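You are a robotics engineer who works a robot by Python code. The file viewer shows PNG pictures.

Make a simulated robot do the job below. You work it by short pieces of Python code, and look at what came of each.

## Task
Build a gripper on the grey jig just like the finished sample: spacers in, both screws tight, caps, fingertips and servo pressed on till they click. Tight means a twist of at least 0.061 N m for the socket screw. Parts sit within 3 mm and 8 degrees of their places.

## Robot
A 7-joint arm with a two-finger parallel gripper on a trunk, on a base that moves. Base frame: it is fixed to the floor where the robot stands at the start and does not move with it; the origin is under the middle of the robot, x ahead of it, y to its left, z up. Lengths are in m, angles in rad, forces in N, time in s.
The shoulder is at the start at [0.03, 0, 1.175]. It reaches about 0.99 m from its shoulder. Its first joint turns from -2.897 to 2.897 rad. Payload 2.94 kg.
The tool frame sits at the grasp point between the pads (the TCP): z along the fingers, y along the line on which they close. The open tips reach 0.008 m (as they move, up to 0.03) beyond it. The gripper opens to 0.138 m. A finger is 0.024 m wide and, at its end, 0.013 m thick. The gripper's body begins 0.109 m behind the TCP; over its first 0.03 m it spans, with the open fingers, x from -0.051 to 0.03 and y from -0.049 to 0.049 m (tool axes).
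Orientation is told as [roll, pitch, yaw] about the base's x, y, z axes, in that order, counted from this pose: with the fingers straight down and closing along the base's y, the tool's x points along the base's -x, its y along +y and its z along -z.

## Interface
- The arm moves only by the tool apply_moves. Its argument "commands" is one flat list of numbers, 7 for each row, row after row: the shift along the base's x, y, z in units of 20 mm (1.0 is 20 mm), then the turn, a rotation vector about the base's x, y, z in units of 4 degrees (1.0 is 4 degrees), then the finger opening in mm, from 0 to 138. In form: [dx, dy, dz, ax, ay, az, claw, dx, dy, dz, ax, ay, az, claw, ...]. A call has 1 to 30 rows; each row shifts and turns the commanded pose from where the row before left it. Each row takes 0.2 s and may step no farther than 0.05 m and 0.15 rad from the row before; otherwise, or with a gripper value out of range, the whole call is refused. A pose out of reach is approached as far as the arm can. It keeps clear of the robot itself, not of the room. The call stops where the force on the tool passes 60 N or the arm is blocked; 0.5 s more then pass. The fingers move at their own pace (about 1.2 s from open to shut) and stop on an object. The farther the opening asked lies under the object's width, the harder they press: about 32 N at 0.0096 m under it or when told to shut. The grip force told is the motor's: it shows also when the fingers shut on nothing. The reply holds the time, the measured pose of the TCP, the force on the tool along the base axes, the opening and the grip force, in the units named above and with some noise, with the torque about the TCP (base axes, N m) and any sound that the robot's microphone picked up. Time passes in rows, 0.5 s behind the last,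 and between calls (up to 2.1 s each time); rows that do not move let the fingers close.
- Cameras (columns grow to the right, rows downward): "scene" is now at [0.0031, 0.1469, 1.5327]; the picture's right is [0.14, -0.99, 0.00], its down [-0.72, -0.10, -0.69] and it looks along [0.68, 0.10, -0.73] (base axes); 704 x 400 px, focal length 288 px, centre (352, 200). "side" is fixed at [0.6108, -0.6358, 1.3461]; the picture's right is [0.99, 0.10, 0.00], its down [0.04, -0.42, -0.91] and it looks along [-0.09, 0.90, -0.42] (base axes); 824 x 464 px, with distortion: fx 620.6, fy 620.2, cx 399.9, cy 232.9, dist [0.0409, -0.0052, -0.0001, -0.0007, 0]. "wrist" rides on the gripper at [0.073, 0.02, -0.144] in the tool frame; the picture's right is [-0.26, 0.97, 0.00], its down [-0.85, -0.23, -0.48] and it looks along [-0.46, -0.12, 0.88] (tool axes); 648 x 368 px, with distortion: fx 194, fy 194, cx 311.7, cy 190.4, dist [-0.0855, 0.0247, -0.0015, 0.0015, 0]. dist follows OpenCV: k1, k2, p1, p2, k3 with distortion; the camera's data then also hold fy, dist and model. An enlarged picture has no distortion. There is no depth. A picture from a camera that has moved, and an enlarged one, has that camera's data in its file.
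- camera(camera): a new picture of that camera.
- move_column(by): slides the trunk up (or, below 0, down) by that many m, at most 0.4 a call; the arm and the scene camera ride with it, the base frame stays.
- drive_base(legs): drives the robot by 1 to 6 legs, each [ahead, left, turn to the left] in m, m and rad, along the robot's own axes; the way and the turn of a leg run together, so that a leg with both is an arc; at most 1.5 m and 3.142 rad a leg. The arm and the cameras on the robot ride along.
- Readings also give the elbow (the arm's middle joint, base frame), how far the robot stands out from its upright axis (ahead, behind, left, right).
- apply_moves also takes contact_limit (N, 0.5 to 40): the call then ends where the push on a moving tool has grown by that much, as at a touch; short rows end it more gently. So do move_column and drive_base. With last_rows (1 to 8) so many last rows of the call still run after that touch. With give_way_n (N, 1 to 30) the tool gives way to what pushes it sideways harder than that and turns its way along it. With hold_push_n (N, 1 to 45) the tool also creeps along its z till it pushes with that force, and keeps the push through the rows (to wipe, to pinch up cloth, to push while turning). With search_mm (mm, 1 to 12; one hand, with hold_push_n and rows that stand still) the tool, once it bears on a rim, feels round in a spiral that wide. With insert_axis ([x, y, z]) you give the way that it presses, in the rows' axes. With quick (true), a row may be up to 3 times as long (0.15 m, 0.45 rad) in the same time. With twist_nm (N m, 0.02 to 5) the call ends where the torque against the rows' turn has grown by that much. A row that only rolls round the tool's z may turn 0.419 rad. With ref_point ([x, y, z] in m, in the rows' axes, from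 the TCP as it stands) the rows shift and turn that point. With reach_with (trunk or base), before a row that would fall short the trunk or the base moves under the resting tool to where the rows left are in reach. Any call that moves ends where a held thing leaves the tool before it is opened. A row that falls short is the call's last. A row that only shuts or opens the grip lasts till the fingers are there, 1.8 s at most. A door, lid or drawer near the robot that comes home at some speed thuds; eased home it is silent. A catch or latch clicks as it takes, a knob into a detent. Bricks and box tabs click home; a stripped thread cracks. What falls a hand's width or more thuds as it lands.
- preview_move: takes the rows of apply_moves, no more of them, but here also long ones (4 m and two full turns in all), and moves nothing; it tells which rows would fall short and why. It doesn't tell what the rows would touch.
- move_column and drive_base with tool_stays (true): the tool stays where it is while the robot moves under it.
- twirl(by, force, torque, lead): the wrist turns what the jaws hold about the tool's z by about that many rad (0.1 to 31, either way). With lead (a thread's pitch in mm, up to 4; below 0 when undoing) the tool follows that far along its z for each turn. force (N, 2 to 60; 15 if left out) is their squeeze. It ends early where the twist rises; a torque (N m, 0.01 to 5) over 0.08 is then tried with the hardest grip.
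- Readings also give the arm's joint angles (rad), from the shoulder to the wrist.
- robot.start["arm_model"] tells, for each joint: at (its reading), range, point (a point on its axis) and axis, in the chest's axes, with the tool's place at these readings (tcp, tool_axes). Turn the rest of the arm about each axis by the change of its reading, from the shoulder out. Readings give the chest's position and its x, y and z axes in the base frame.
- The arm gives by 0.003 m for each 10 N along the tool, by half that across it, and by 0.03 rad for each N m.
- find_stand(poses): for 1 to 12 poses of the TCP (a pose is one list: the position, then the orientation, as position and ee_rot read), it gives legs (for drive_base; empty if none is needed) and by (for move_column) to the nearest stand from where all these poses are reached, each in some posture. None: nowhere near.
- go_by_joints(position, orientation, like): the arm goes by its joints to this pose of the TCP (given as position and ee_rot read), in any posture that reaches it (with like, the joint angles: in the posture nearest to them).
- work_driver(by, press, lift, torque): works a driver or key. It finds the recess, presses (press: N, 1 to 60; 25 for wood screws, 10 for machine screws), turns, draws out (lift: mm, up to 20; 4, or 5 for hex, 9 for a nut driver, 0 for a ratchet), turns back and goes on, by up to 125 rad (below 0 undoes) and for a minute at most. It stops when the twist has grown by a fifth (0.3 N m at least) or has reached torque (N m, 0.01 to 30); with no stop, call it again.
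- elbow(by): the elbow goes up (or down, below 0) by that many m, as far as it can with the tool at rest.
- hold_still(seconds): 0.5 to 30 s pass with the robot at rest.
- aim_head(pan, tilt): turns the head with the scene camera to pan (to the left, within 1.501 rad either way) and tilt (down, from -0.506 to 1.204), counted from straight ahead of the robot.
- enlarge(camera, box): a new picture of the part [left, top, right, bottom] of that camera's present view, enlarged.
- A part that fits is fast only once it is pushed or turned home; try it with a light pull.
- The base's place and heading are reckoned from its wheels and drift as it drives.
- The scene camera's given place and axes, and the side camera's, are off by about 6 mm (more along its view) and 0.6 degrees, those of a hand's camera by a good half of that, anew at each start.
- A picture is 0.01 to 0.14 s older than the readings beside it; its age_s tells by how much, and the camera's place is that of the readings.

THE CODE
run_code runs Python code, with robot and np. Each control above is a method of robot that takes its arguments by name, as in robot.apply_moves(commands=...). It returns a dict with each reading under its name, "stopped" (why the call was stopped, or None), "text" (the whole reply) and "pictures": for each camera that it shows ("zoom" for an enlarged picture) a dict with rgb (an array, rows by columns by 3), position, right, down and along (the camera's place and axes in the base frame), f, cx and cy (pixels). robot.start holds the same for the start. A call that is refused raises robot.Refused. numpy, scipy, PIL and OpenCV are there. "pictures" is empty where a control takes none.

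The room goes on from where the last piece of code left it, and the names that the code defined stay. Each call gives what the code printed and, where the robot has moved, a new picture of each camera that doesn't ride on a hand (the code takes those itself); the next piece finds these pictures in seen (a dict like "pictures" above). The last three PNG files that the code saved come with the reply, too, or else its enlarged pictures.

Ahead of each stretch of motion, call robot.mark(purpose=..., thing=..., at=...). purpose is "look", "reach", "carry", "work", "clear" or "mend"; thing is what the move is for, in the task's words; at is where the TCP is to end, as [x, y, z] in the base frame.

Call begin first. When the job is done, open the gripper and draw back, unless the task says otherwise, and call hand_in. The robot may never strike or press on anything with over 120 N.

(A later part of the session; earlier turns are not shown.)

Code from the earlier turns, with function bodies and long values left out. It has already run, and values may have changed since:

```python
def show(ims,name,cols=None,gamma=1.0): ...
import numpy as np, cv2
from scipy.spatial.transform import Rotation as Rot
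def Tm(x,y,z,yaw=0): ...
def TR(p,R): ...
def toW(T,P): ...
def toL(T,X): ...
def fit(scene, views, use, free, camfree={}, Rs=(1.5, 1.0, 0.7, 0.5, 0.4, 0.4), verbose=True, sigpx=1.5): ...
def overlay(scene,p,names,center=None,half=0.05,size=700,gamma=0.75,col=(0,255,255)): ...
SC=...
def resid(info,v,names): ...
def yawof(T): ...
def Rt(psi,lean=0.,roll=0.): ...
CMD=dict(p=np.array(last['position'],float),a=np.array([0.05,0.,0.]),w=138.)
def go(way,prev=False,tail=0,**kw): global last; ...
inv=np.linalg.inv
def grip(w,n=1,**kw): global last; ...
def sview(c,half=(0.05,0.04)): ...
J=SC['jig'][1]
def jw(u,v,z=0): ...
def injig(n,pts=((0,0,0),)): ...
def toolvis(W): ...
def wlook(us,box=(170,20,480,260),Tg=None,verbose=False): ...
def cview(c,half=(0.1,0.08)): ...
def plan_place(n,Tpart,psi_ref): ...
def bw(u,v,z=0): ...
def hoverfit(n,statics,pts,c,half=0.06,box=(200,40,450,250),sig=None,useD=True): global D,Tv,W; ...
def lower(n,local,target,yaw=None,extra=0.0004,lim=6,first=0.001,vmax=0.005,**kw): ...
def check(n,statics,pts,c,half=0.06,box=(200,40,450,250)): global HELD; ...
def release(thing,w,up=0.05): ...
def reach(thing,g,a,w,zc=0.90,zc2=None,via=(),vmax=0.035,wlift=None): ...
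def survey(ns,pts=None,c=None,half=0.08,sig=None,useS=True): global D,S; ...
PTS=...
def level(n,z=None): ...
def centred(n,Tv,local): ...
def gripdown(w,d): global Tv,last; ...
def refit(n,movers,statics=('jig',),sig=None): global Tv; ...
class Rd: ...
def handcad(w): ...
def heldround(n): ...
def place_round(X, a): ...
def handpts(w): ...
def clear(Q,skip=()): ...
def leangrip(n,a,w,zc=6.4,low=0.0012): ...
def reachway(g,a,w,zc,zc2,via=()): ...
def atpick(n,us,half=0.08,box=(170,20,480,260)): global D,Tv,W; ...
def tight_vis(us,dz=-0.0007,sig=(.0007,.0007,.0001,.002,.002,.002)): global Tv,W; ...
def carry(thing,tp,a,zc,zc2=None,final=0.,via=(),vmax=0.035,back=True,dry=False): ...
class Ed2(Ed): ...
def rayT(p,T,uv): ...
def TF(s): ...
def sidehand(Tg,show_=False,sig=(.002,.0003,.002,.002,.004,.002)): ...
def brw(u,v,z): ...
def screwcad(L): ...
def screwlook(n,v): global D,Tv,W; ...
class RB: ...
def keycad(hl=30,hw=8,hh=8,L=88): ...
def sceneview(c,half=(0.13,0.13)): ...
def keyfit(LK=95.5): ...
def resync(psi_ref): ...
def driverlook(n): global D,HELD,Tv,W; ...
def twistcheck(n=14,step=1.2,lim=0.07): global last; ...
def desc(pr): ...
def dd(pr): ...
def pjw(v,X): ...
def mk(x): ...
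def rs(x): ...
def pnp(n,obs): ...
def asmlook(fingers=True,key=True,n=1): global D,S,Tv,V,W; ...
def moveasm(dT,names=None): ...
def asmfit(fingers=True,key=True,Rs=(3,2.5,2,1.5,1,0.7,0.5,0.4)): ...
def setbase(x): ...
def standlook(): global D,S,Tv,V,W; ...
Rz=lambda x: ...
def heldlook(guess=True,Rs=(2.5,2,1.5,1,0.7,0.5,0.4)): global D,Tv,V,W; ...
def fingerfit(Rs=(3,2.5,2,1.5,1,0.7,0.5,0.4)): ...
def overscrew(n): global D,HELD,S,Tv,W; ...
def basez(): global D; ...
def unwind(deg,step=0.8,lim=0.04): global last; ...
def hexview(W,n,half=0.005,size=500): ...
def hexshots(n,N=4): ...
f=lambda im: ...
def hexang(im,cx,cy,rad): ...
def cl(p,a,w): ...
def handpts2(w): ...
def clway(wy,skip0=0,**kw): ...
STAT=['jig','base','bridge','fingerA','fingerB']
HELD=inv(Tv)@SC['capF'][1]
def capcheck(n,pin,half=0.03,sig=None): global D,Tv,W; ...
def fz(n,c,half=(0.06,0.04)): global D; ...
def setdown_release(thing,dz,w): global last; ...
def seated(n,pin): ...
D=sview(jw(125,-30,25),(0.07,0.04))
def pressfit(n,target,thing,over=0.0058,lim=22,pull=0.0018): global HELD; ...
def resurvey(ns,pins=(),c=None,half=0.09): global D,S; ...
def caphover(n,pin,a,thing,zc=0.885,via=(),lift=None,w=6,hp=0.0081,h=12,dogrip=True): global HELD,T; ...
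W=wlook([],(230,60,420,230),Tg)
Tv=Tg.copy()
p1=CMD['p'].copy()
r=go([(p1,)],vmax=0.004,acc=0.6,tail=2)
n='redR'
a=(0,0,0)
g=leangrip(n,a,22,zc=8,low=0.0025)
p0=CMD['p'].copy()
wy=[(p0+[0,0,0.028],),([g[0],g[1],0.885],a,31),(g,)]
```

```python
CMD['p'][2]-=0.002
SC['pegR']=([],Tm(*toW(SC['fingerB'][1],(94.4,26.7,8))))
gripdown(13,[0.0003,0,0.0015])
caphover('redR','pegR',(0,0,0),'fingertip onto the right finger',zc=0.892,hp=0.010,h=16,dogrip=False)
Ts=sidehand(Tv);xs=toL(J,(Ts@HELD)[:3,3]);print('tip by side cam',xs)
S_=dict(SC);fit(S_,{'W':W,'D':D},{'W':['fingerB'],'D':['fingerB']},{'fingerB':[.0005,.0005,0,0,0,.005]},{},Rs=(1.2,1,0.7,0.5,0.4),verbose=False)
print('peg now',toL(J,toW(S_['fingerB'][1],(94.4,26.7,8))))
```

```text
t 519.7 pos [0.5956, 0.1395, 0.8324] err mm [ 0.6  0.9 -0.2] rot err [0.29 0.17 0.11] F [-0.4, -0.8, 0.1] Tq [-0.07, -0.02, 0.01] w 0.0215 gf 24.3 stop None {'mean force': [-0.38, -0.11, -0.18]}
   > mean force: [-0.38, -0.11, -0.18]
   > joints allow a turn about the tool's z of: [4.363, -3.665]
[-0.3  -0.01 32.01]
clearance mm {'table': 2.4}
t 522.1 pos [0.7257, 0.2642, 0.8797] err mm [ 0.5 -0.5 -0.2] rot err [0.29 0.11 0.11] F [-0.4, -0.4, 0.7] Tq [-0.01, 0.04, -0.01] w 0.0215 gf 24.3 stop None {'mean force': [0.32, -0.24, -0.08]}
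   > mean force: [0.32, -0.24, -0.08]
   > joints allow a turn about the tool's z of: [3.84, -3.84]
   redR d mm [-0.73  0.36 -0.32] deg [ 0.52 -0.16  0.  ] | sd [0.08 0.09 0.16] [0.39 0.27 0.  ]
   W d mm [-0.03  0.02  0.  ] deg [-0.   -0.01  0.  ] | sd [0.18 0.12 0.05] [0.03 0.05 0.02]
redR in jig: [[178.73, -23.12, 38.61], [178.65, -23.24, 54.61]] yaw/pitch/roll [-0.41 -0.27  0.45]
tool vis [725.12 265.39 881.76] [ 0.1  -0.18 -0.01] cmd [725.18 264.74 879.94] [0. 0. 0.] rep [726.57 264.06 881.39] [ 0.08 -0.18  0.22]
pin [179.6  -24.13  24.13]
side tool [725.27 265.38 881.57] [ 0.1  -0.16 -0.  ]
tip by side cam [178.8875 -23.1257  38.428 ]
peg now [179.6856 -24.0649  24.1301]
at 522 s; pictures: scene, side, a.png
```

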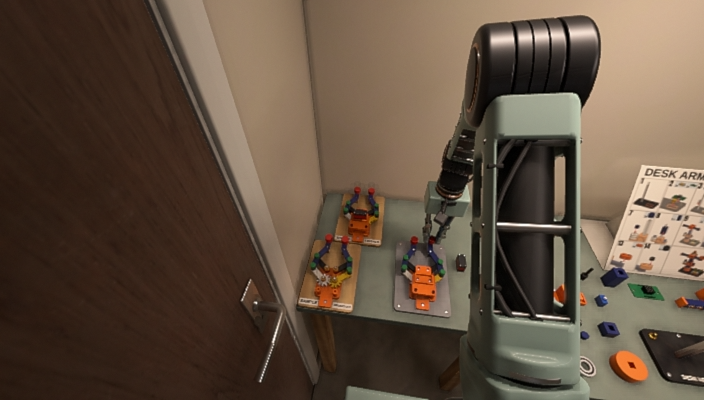

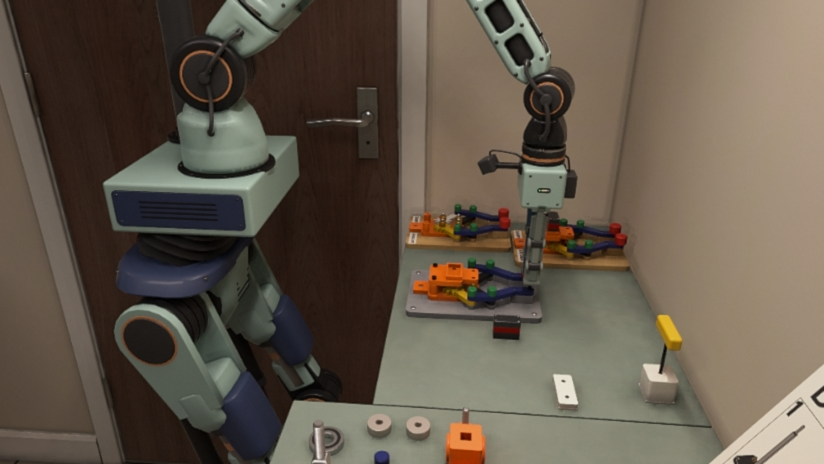

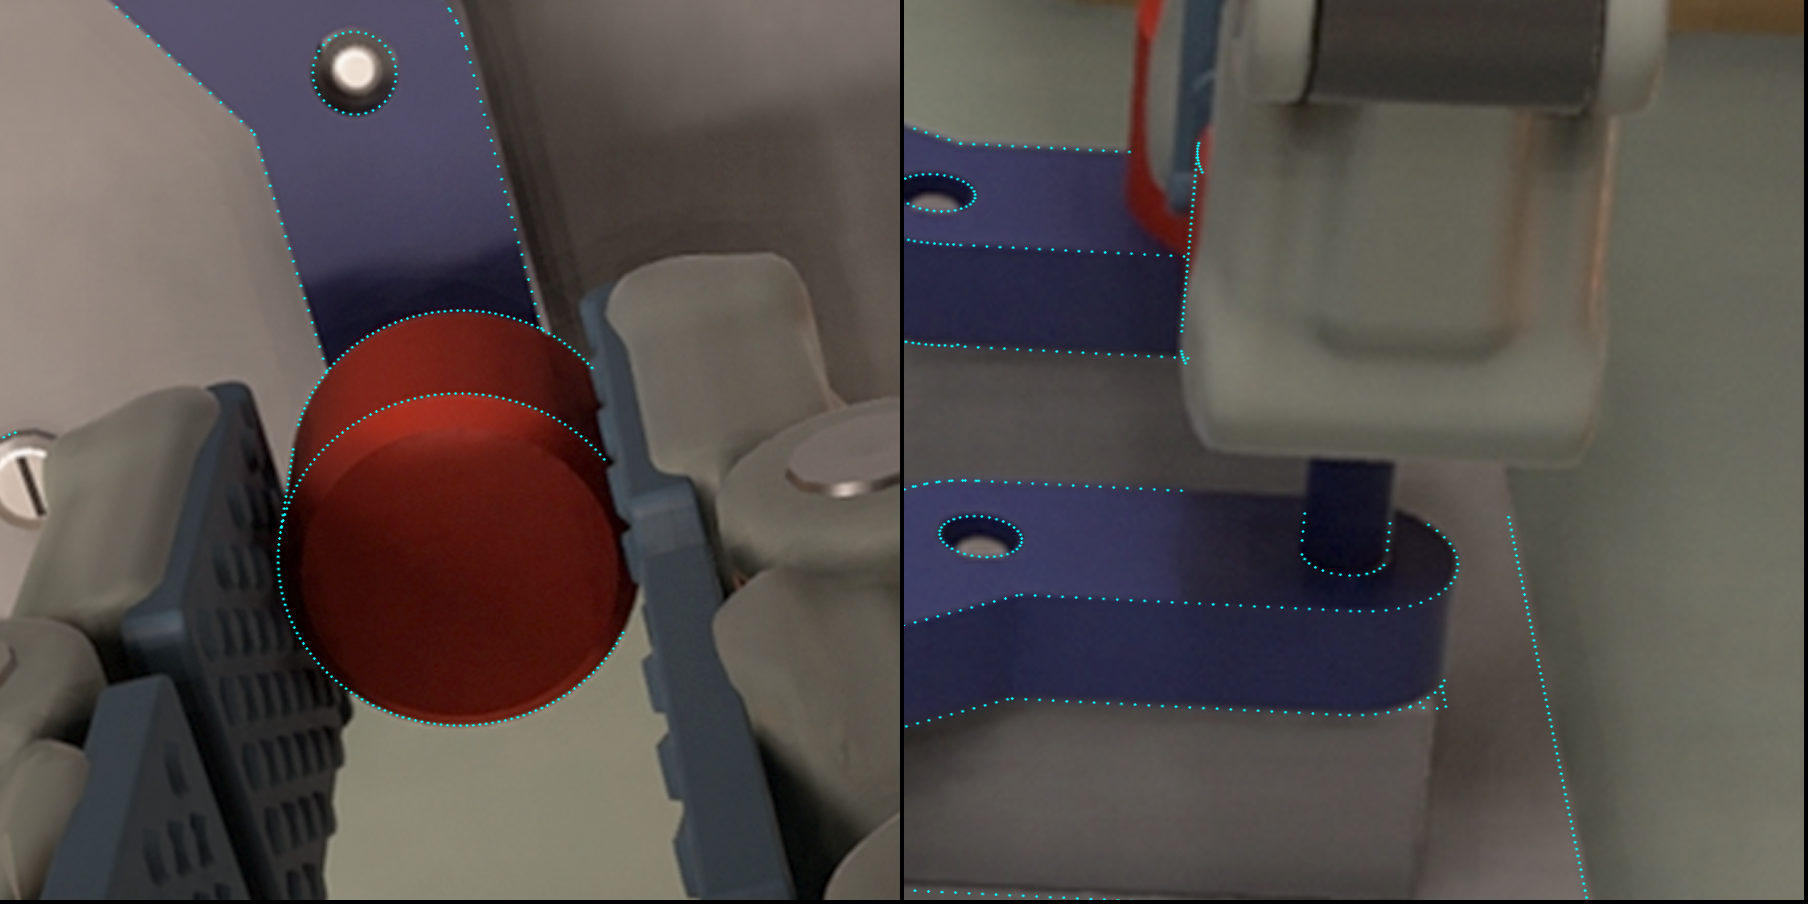

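```python
def pressfit2(n,target,thing,free=0.005,over=0.005,lim=22,pull=0.0014):
    global HELD
    HELD=inv(Tv)@SC[n][1];d=np.array(target)-SC[n][1][:3,3];print('d',np.round(d*1e3,2))
    p0=CMD['p'].copy();ps=p0+d
    robot.mark(purpose='work',thing=thing,at=ps.tolist())
    r=go([(p0+[d[0],d[1],-0.001],),(ps+[0,0,free],)],vmax=0.003,blend=0.0007,acc=0.4,contact_limit=5)
    if r['stopped']:
        CMD['p'][:2]=ps[:2];print('met resistance',(r['position'][2]-ps[2])*1e3,'mm above the seat');return False
    r=go([(ps-[0,0,over],)],vmax=0.002,acc=0.6,contact_limit=lim)
    if r['stopped']: CMD['p']=np.r_[ps[:2],r['position'][2]];return False
    if 'heard' not in r['text']: print('no snap');return False
    go([(ps+[0,0,pull],)],vmax=0.004,acc=0.6,tail=2);return True
ok=pressfit2('redR',jw(179.6,-24.07,24.3),'fingertip onto the right finger')
fz('fingerB',jw(150,-30,22))
show([overlay(SC,D,['fingerB','jig'],jw(165,-25,22),0.045,800)],'a.png')
```

```text
d [  0.88  -0.95 -14.31]
t 523.7 pos [0.7278, 0.2641, 0.873] err mm [1.7 0.3 2.4] rot err [0.29 0.11 0.11] F [-1.0, 0.6, 3.9] Tq [0.02, 0.01, 0.02] w 0.0215 gf 23.5 stop None {}
   > joints allow a turn about the tool's z of: [3.84, -3.84]
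t 525.2 pos [0.727, 0.264, 0.8663] err mm [0.9 0.2 5.7] rot err [0.29 0.11 0.11] F [-1.8, 0.1, 10.7] Tq [-0.01, 0.05, 0.01] w 0.0215 gf 24.4 stop None {}
   > joints allow a turn about the tool's z of: [3.84, -3.84]
   > heard: snap
t 526.4 pos [0.7274, 0.2648, 0.8661] err mm [ 1.3  1.  -0.9] rot err [0.29 0.17 0.11] F [0.0, -0.5, -0.2] Tq [-0.01, -0.02, 0.04] w 0.0215 gf 24.3 stop None {'mean force': [0.23, 0.06, -0.03]}
   > mean force: [0.23, 0.06, -0.03]
   > joints allow a turn about the tool's z of: [3.84, -3.84]
fingerB [[84.93, -50.22, 16.57], [116.95, -46.92, 16.6], [155.49, -23.95, 16.79]]
at 526 s; pictures: scene, side, a.png
```

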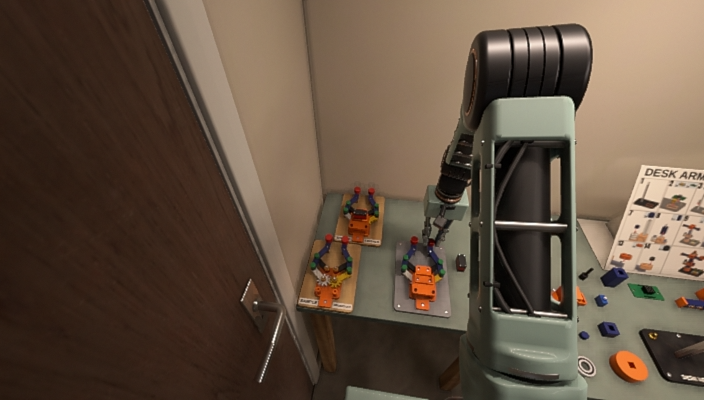

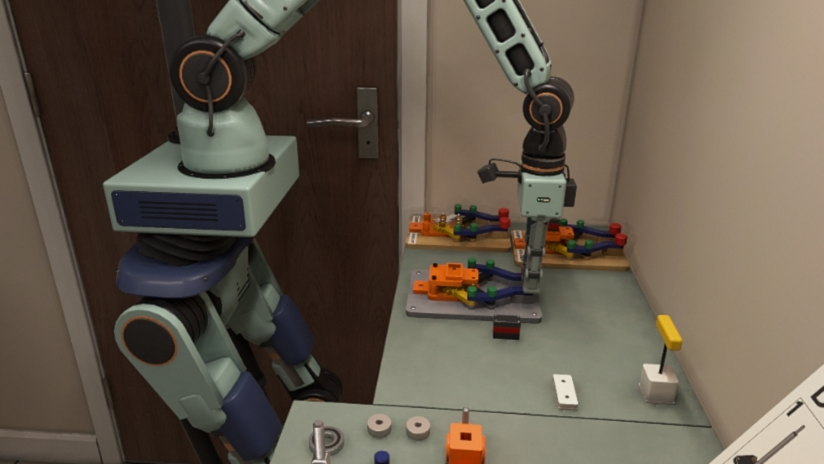

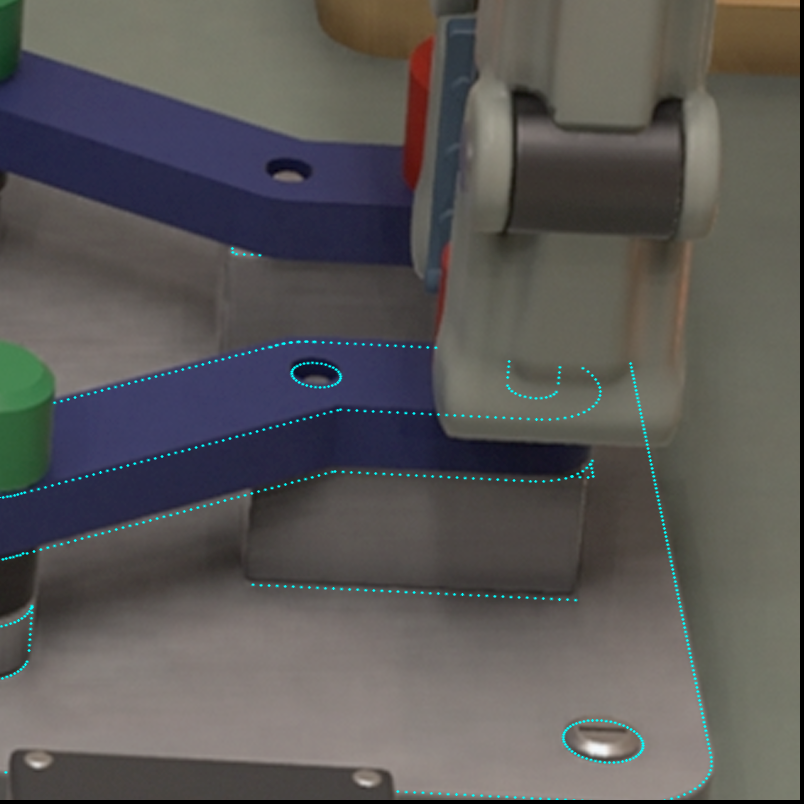

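```python
setdown_release('fingertip',0.0007,27);SC['redR']=(SC['redR'][0],Tm(*jw(179.6,-24.0,24.3)))
n='servo';Ts_=SC[n][1];a=(yawof(Ts_)-90,0,0);g=Ts_[:3,3]+[0,0,0.013+0.0298];print(g,a)
p0=CMD['p'].copy()
wy=[(p0+[0,0,0.028],),([g[0],g[1],0.885],a,30),(g,)]
robot.mark(purpose='reach',thing='servo',at=g.tolist())
go(wy,tail=2,vmax=0.035,blend=0.012)
W=wlook(['jig','base','bridge','fingerB','capN2','capF'],(170,20,500,260));Tv=toolvis(W);c=SC[n][1][:3,3];D=sview(c+[0,0,0.02],(0.09,0.05))
fit(SC,{'W':W,'D':D},{'W':[n],'D':[n]},{n:[.001,.001,0,0,0,.01]},{},Rs=(1.5,1,0.7,0.5,0.4),verbose=False)
c=SC[n][1][:3,3];print(np.round(c*1e3,2),yawof(SC[n][1]),'in tool',np.round(toL(Tv,c),2))
show([overlay(SC,W,[n,'jig'],c+[0,0,0.015],0.06,700),overlay(SC,D,[n],c+[0,0,0.015],0.05,700)],'a.png')
resurvey(['base','bridge','fingerA','fingerB','redL','redR'],c=jw(105,0,25),half=0.1)
```

```text
t 527.1 pos [0.7273, 0.2648, 0.8661] err mm [ 1.2  1.  -0.2] rot err [0.29 0.17 0.11] F [0.8, -0.5, -0.7] Tq [0.0, -0.01, 0.0] w 0.0267 gf 0.1 stop None {}
   > joints allow a turn about the tool's z of: [3.84, -3.84]
[0.6848 0.1771 0.8436] (np.float64(-0.37479435850448795), 0, 0)
t 529.0 pos [0.6862, 0.1773, 0.8434] err mm [ 1.4  0.2 -0.2] rot err [0.06 0.11 0.03] F [-0.4, -1.0, 0.4] Tq [0.05, -0.02, 0.01] w 0.029 gf 0.1 stop None {'mean force': [-0.04, -0.23, 0.11]}
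   > mean force: [-0.04, -0.23, 0.11]
   > joints allow a turn about the tool's z of: [4.189, -3.665]
tool vis [684.56 177.45 844.82] [-0.26 -0.29  0.01] cmd [684.82 177.08 843.6 ] [-0.37  0.    0.  ] rep [686.69 177.51 844.87] [-0.33 -0.08  0.09]
[684.73 177.21 800.8 ] 89.80021867915731 in tool [-0.39 -0.25 44.02]
base in jig: [[0.16, 0.25, -0.17], [73.16, 0.3, -0.05]] yaw/pitch/roll [ 0.04 -0.1  -0.13]
bridge in jig: [[23.26, 22.77, 25.99], [23.07, -21.23, 26.07], [88.17, 0.49, 26.26]] yaw/pitch/roll [-0.25 -0.21 -0.1 ]
fingerA in jig: [[86.05, 51.68, 16.15], [117.99, 47.71, 16.1], [156.05, 23.96, 16.09]] yaw/pitch/roll [-0.83  0.12 -0.2 ]
fingerB in jig: [[84.98, -49.96, 16.11], [117.02, -46.84, 16.08], [155.69, -24.11, 16.12]] yaw/pitch/roll [-0.69  0.08  0.24]
redL in jig: [[179.74, 23.64, 24.35]] yaw/pitch/roll [-0.4  -0.48  0.06]
redR in jig: [[179.44, -24.45, 24.18]] yaw/pitch/roll [-0.4   0.21  0.15]
at 529 s; pictures: scene, side, a.png, b.png
```

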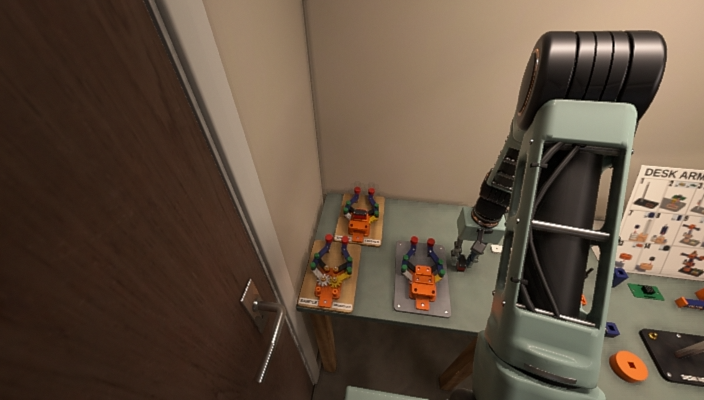

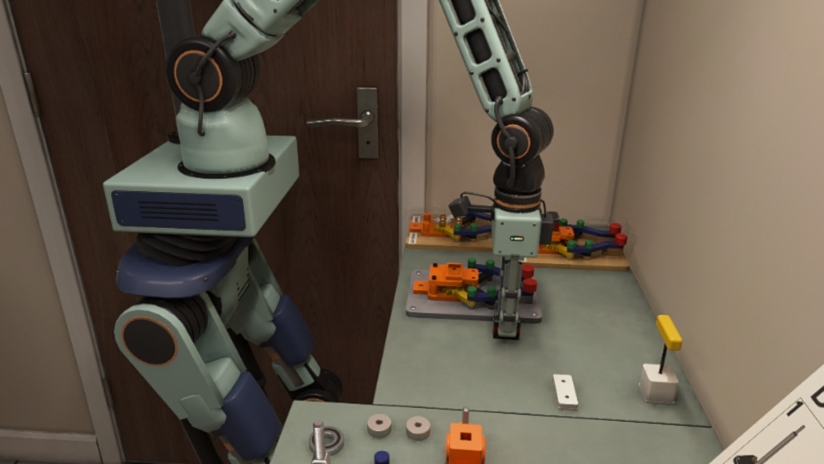

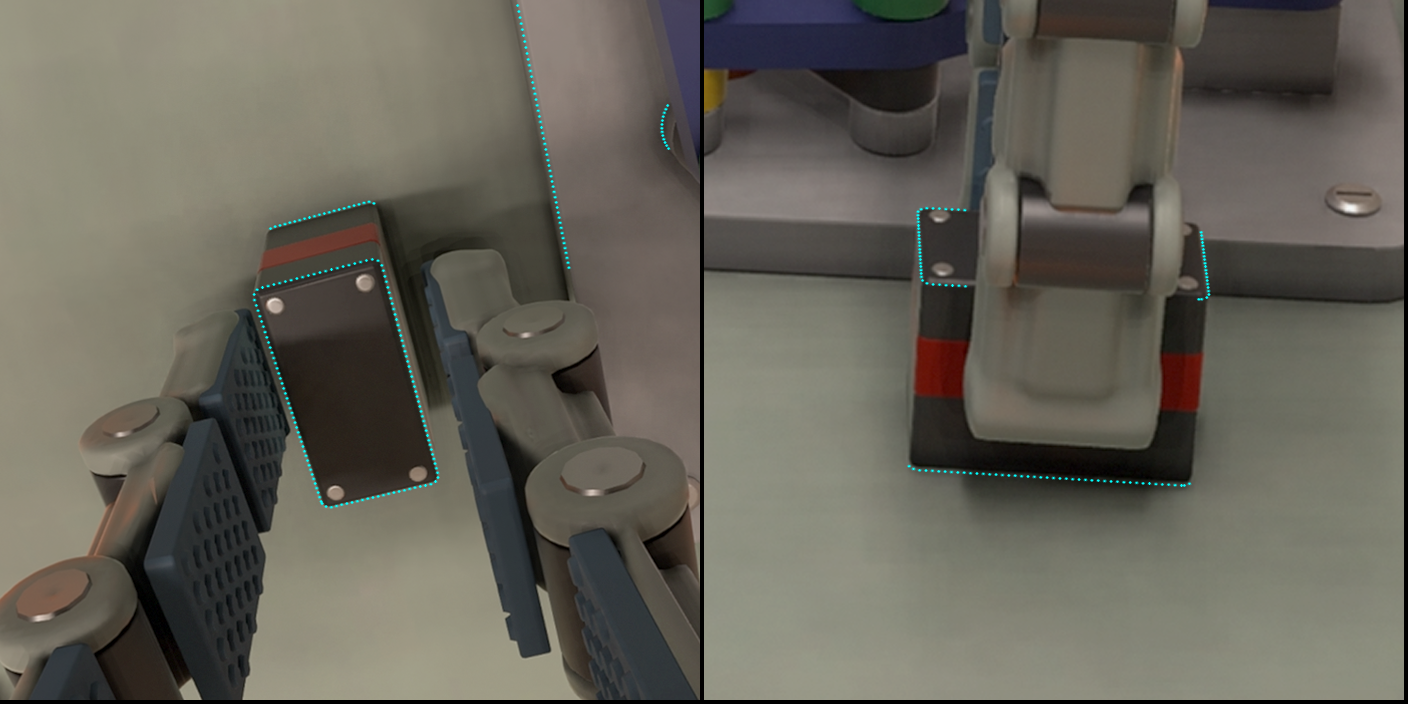

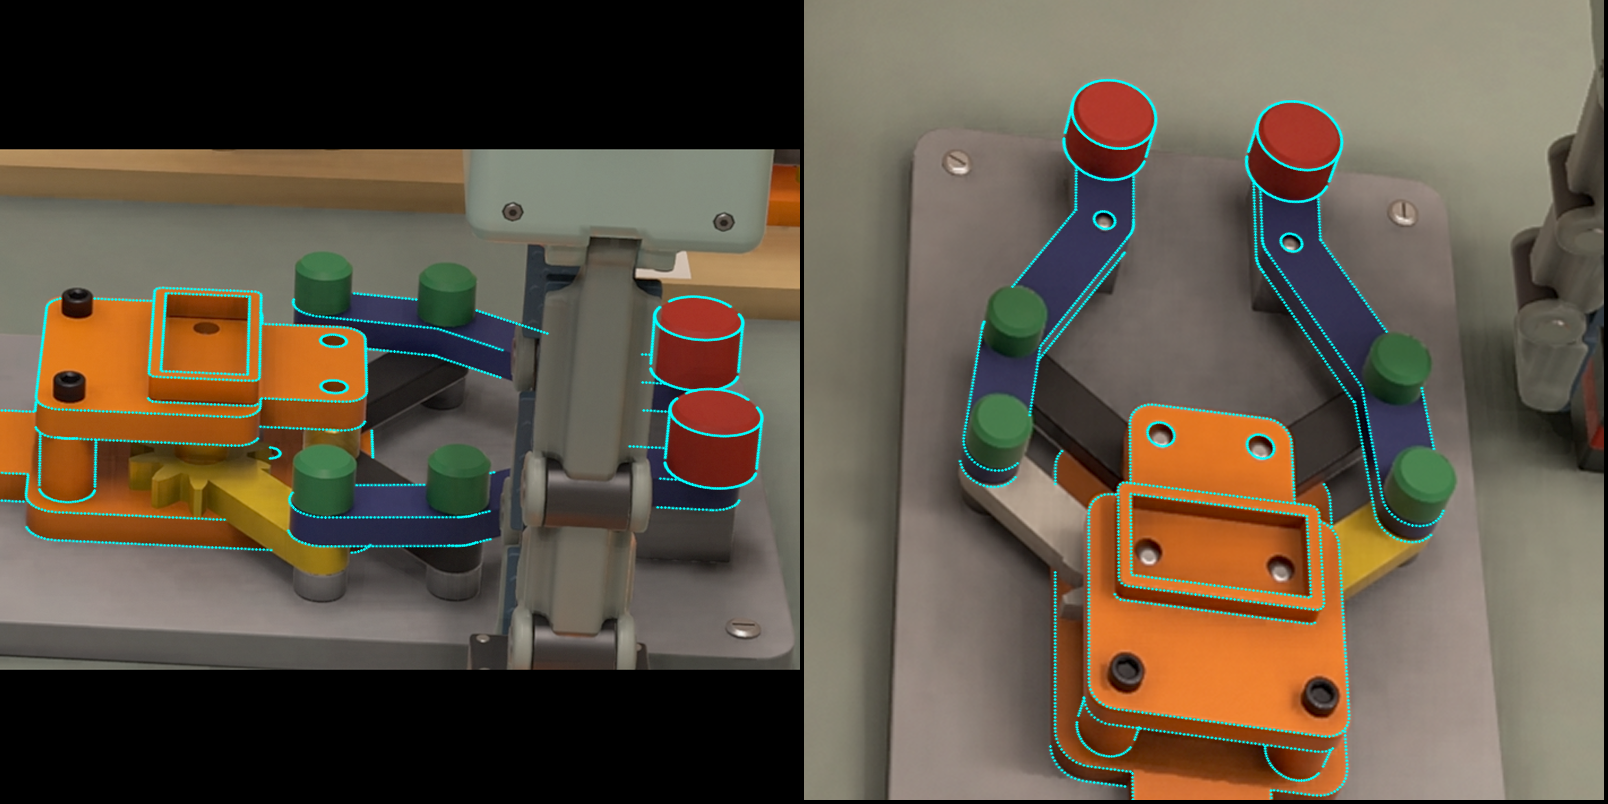

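```python
grip(8,2)
HELD=centred('servo',Tv,(0,0,20))
# flat pads square the servo up to the tool
Hr=Rot.from_matrix(HELD[:3,:3]).as_euler('ZYX',degrees=True);print(Hr)
level('bridge',26.2);Tp=SC['bridge'][1]@Tm(0.033,0,0.015+0.003,np.pi)
tp,a=plan_place('servo',Tp,90);print(tp,a)
p0=CMD['p'].copy()
wy=[([p0[0],p0[1],0.912],),([tp[0],tp[1],0.914],a),(tp,)]
robot.mark(purpose='carry',thing='servo into the pocket of the bridge',at=(tp-[0,0,0.010]).tolist())
go(wy,tail=2,vmax=0.035,blend=0.012)
T=hoverfit('servo',STAT+['capN1','capN2','capF','capL'],((0,0,0),(0,0,31.3)),brw(33,0,20),half=0.045,sig=[.001,.001,.0006,.01,.01,.01],box=(190,20,470,260))
B=SC['bridge'][1];print('in bridge',[np.round(toL(B,toW(SC['servo'][1],p)),2).tolist() for p in ((0,0,0),(0,20,0),(0,-20,0))])
```

```text
t 530.0 pos [0.6863, 0.1772, 0.8431] err mm [ 1.5  0.1 -0.5] rot err [0.17 0.11 0.03] F [-0.1, 0.1, 0.0] Tq [0.0, -0.03, 0.0] w 0.0199 gf 31.7 stop None {'mean force': [0.16, -0.1, -0.17]}
   > mean force: [0.16, -0.1, -0.17]
   > joints allow a turn about the tool's z of: [4.189, -3.665]
[ 89.9388  -0.0115 179.7149]
[0.6019 0.2885 0.899 ] [90.0902 -0.2851  0.0112]
t 533.7 pos [0.6023, 0.2886, 0.8991] err mm [0.4 0.1 0.1] rot err [-0.06  0.16  0.15] F [0.3, 0.0, -1.3] Tq [0.01, 0.01, -0.03] w 0.0199 gf 31.1 stop None {'mean force': [-0.26, -0.17, -1.04]}
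   > mean force: [-0.26, -0.17, -1.04]
   > joints allow a turn about the tool's z of: [5.585, -2.443]
   servo d mm [-0.2  -0.59 -0.37] deg [-1.95 -0.   -0.05] | sd [0.23 0.14 0.13] [0.19 0.43 0.16]
   W d mm [ 0.08 -0.01  0.03] deg [0.   0.02 0.  ] | sd [0.09 0.11 0.06] [0.03 0.02 0.01]
servo in jig: [[55.39, 0.83, 45.17], [55.35, 1.87, 76.46]] yaw/pitch/roll [179.84   0.07   1.9 ]
tool vis [601.27 289.2  900.38] [90.22 -0.24 -0.04] cmd [601.88 288.46 899.02] [90.09 -0.29  0.01] rep [602.39 290.04 899.85] [90.16 -0.4   0.12]
in bridge [[32.22, 0.2, 18.97], [32.25, -19.79, 19.64], [32.19, 20.19, 18.31]]
at 534 s; pictures: scene, side, a.png
```

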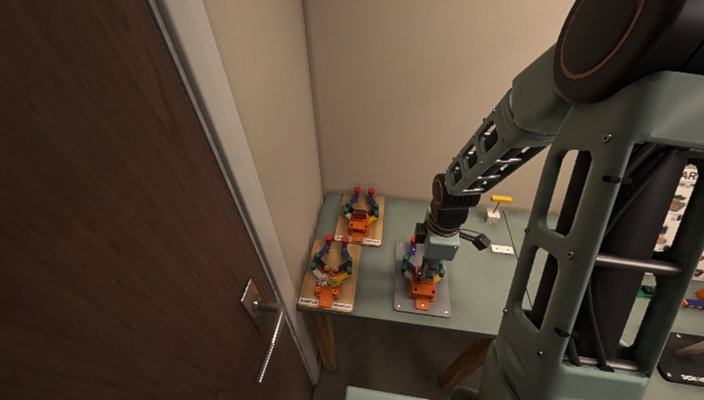

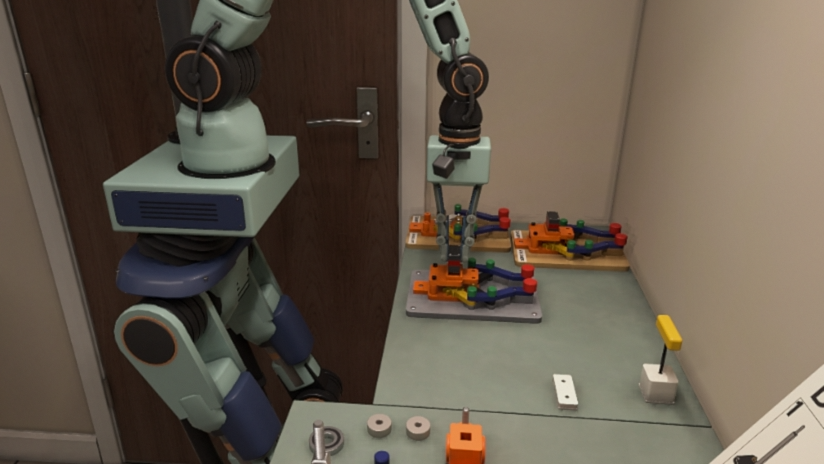

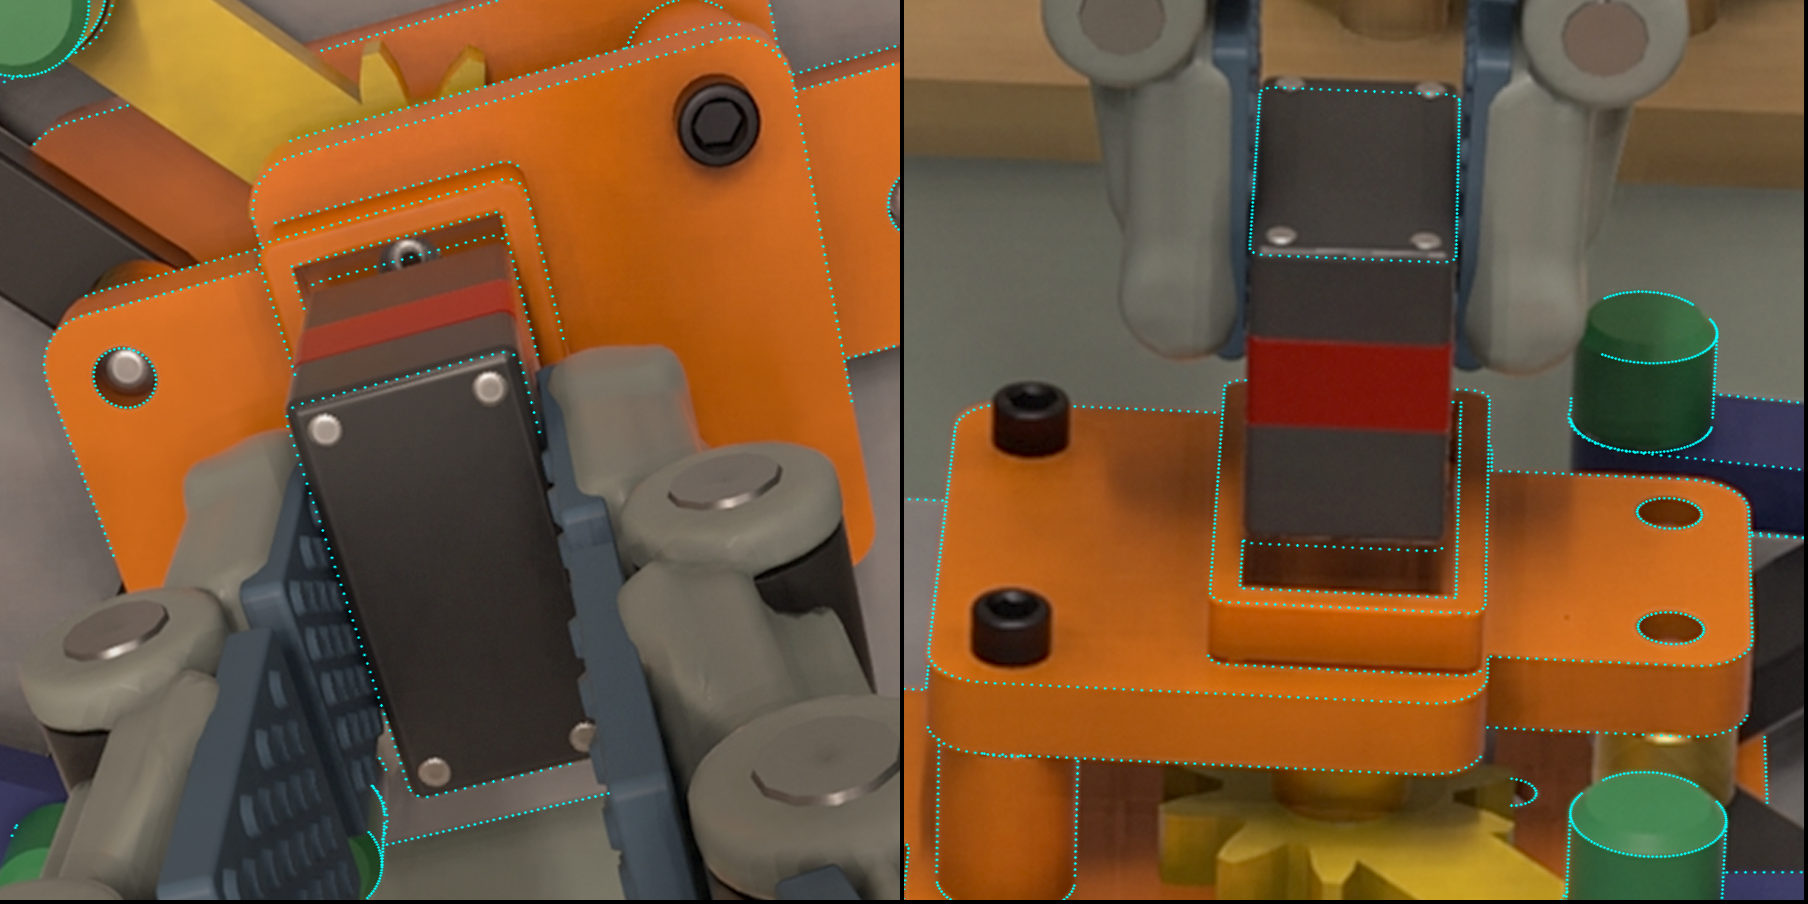

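```python
S=cview(brw(33,0,20),(0.1,0.1));fit(SC,{'S':S},{'S':['jig','bridge']},{},{'S':[.001]*3+[.002]*3},Rs=(2,1.5,1,0.7,0.5),verbose=False)
SC['servo']=(SC['servo'][0],Tv@HELD);print('prior',np.round(toL(B,SC['servo'][1][:3,3]),2));injig('servo')
V={'W':W,'D':D,'S':S}
info=fit(SC,V,{k:['servo'] for k in V},{'servo':[.001,.001,.001,.0015,.0015,.005]},{},Rs=(0.9,0.7,0.5,0.4,0.4),verbose=False)
for v in 'WDS': resid(info,v,['servo'])
injig('servo');print('in bridge',[np.round(toL(B,toW(SC['servo'][1],p)),2).tolist() for p in ((0,0,0),(0,20,0),(0,-20,0))])
c=brw(33,0,27)
show([overlay(SC,W,['servo','bridge'],brw(33,-15,20),0.022,620),overlay(SC,D,['servo','bridge'],c,0.032,620),overlay(SC,S,['servo','bridge'],c,0.036,620)],'a.png')
```

```text
prior [32.43  0.78 19.37]
servo in jig: [[55.6, 1.41, 45.57]] yaw/pitch/roll [179.88   0.05  -0.05]
W servo 0top:0.03(0.18)
D servo 0top:0.10(0.20)
S servo 0top:0.22(0.23)
servo in jig: [[55.52, 1.84, 45.85]] yaw/pitch/roll [179.57   0.05   0.  ]
in bridge [[32.34, 1.21, 19.65], [32.28, -18.79, 19.65], [32.41, 21.21, 19.64]]
at 534 s; pictures: a.png
```

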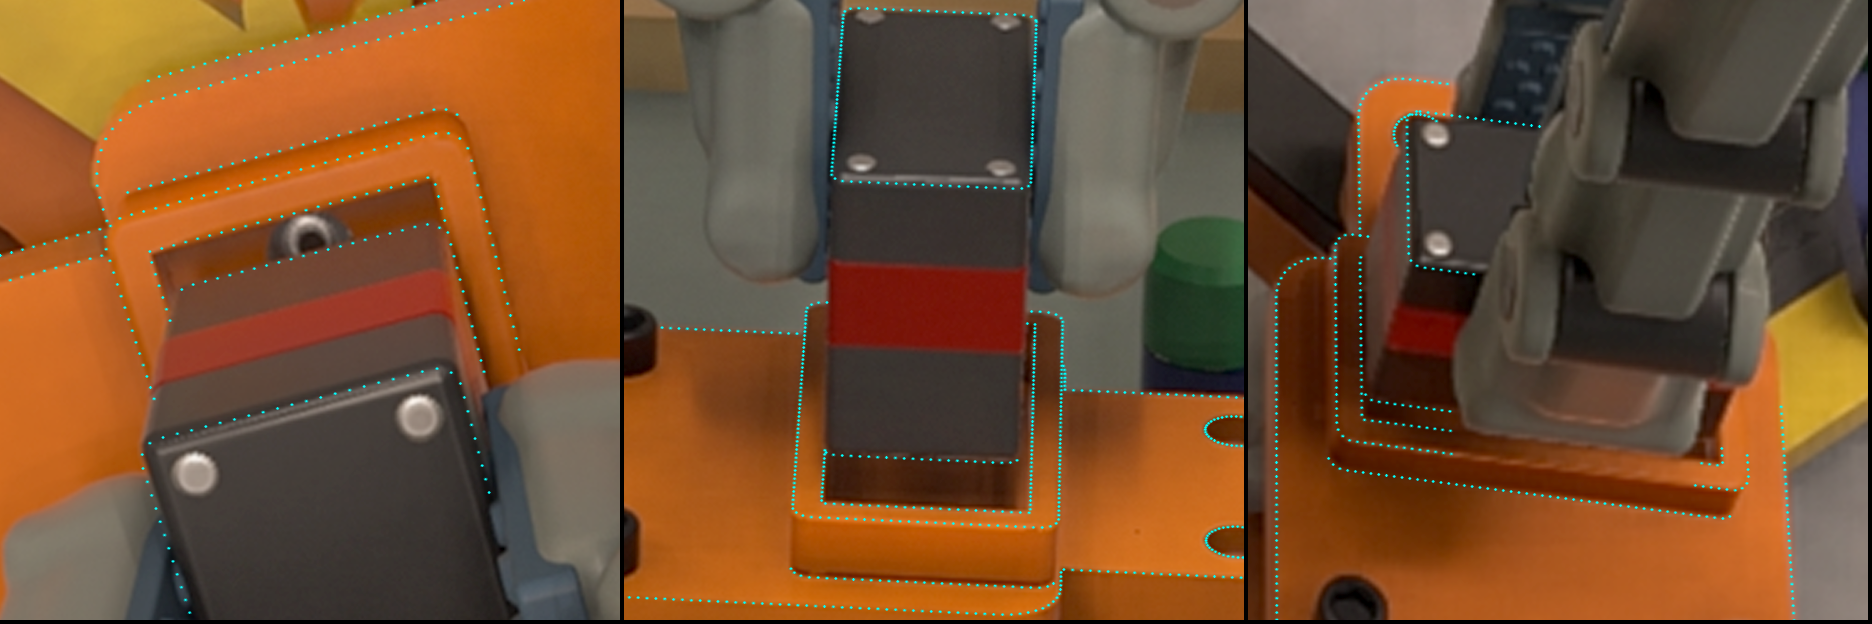

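```python
HELD=inv(Tv)@SC['servo'][1]
d=toW(B,(33,0.08,8))-SC['servo'][1][:3,3];print(d*1e3)
p0=CMD['p'].copy();ps=p0+d
robot.mark(purpose='work',thing='servo into the pocket of the bridge',at=ps.tolist())
r=go([(p0+[d[0],d[1],-0.0015],CMD['a']+[0.1,0,0]),(ps+[0,0,0.0035],)],vmax=0.003,blend=0.0007,acc=0.4,contact_limit=5)
if r['stopped']: CMD['p'][:2]=ps[:2]
def servocheck():
    global W,D,Tv
    Tg=TR(CMD['p'],Rt(*CMD['a']));SC['servo']=(SC['servo'][0],Tg@HELD)
    W=wlook(STAT+['capN1','capN2','capF','capL'],(190,20,470,260),Tg);Tv=toolvis(W);SC['servo']=(SC['servo'][0],Tv@HELD)
    D=sview(brw(33,0,20),(0.08,0.055))
    fit(SC,{'W':W,'D':D},{'W':['servo'],'D':['servo']},{'servo':[.001,.001,.002,.003,.003,.005]},{},Rs=(1.5,1,0.7,0.5,0.4,0.4),verbose=False)
    print('in bridge',[np.round(toL(B,toW(SC['servo'][1],p)),2).tolist() for p in ((0,0,0),(0,20,0),(0,-20,0))])
    show([overlay(SC,W,['servo','bridge'],brw(33,-10,20),0.03,700),overlay(SC,D,['servo','bridge'],brw(33,0,22),0.035,700)],'a.png')
servocheck()
```

```text
[  0.6595  -1.1298 -11.6455]
t 534.9 pos [0.6034, 0.2891, 0.8909] err mm [0.9 1.8 0. ] rot err [-0.    0.22 -0.12] F [0.4, -0.2, 0.4] Tq [-0.01, 0.02, -0.02] w 0.0199 gf 31.2 stop None {}
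   > joints allow a turn about the tool's z of: [5.585, -2.443]
tool vis [602.53 287.97 892.45] [90.1  -0.24 -0.07] cmd [602.54 287.33 890.87] [90.19 -0.29  0.01] rep [604.02 289.57 891.99] [90.03 -0.37  0.1 ]
in bridge [[33.56, -0.03, 11.72], [33.45, -20.03, 11.74], [33.68, 19.97, 11.7]]
at 535 s; pictures: scene, side, a.png
```

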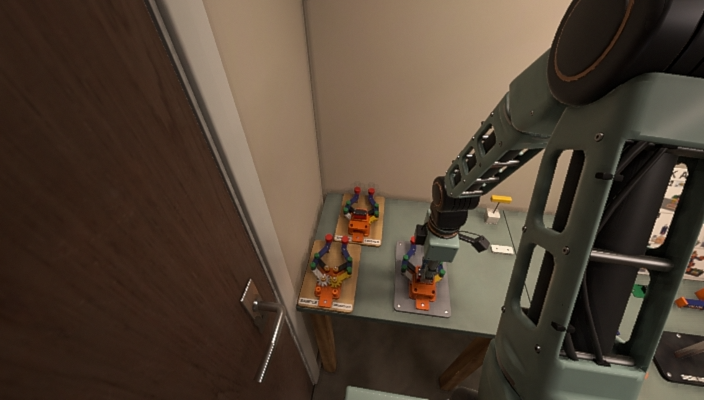

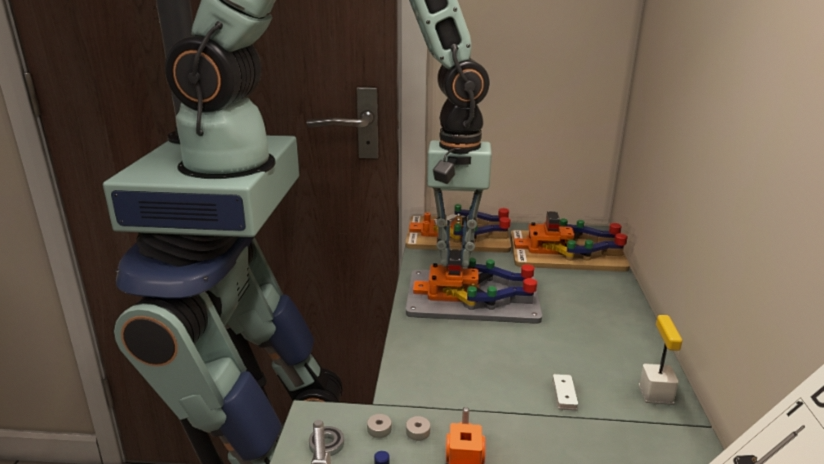

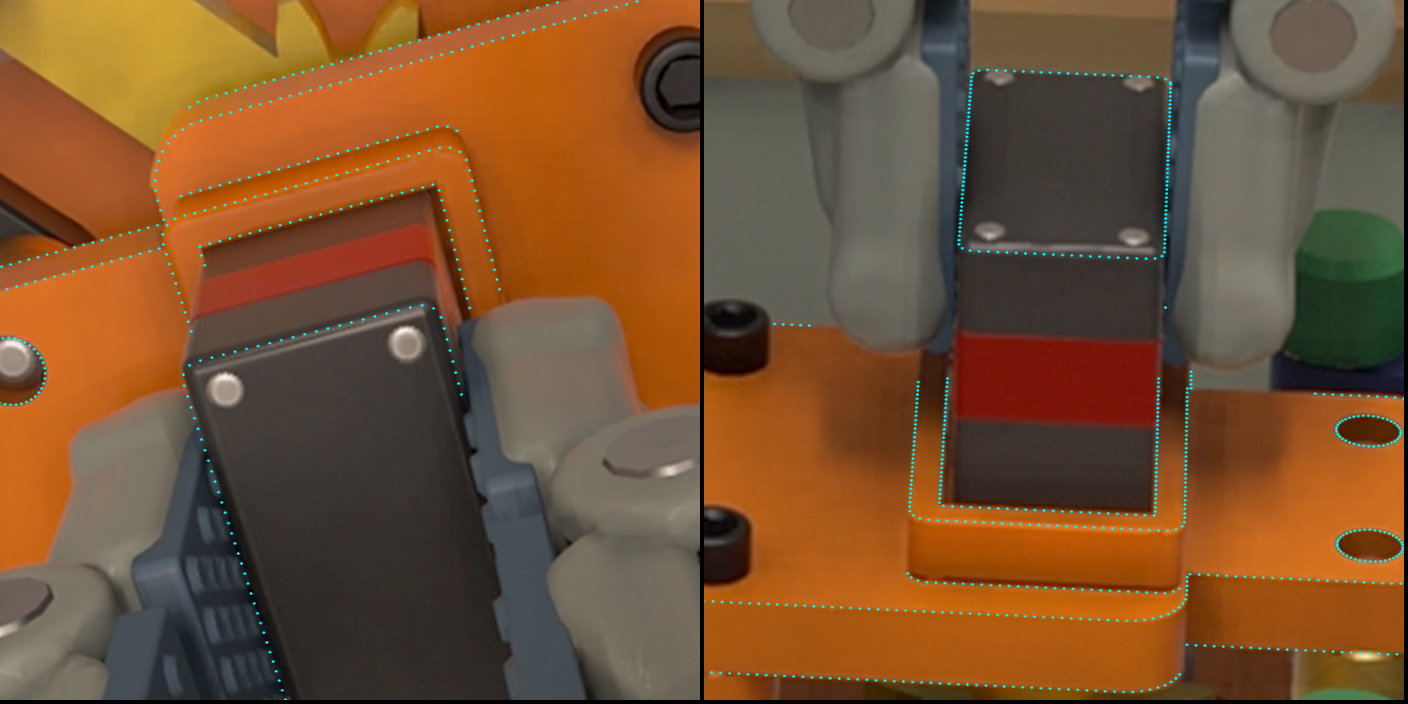

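```python
p0=CMD['p'].copy();ps=p0+[-0.0003,0,-0.0037]
r=go([(ps-[0,0,0.0062],)],vmax=0.002,acc=0.6,contact_limit=26)
if r['stopped']: CMD['p']=np.r_[ps[:2],r['position'][2]]
if 'heard' in r['text'] and not r['stopped']:
    go([(ps+[0,0,0.0018],)],vmax=0.004,acc=0.6,tail=2)
    D=sview(jw(50,0,30),(0.09,0.055));S_=dict(SC)
    fit(S_,{'D':D},{'D':['bridge']},{'bridge':[.0005,.0001,.002,.02,.02,0]},{},Rs=(2.5,2,1.5,1,0.7,0.5,0.4),verbose=False)
    T=inv(J)@S_['bridge'][1];print('bridge',[np.round(toW(T,p)*1e3,2).tolist() for p in PTS['bridge']])
    show([overlay(SC,D,['bridge','base','jig'],jw(50,0,28),0.06,900)],'a.png')
```

```text
t 536.4 pos [0.6037, 0.2891, 0.8881] err mm [1.5 1.8 7.1] rot err [ 0.11  0.33 -0.12] F [-2.8, -0.5, 20.0] Tq [0.11, 0.18, -0.01] w 0.0199 gf 32.1 stop None {}
   > joints allow a turn about the tool's z of: [5.585, -2.443]
   > heard: snap
t 537.5 pos [0.6036, 0.2891, 0.8884] err mm [ 1.4  1.8 -0.6] rot err [-0.    0.16 -0.12] F [0.6, 0.0, -2.8] Tq [0.02, 0.02, 0.01] w 0.0199 gf 32.1 stop None {'mean force': [0.39, 0.37, -2.38]}
   > mean force: [0.39, 0.37, -2.38]
   > joints allow a turn about the tool's z of: [5.585, -2.443]
bridge [[23.35, 22.77, 26.38], [23.16, -21.23, 26.4], [88.25, 0.49, 26.43]]
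at 538 s; pictures: scene, side, a.png
```

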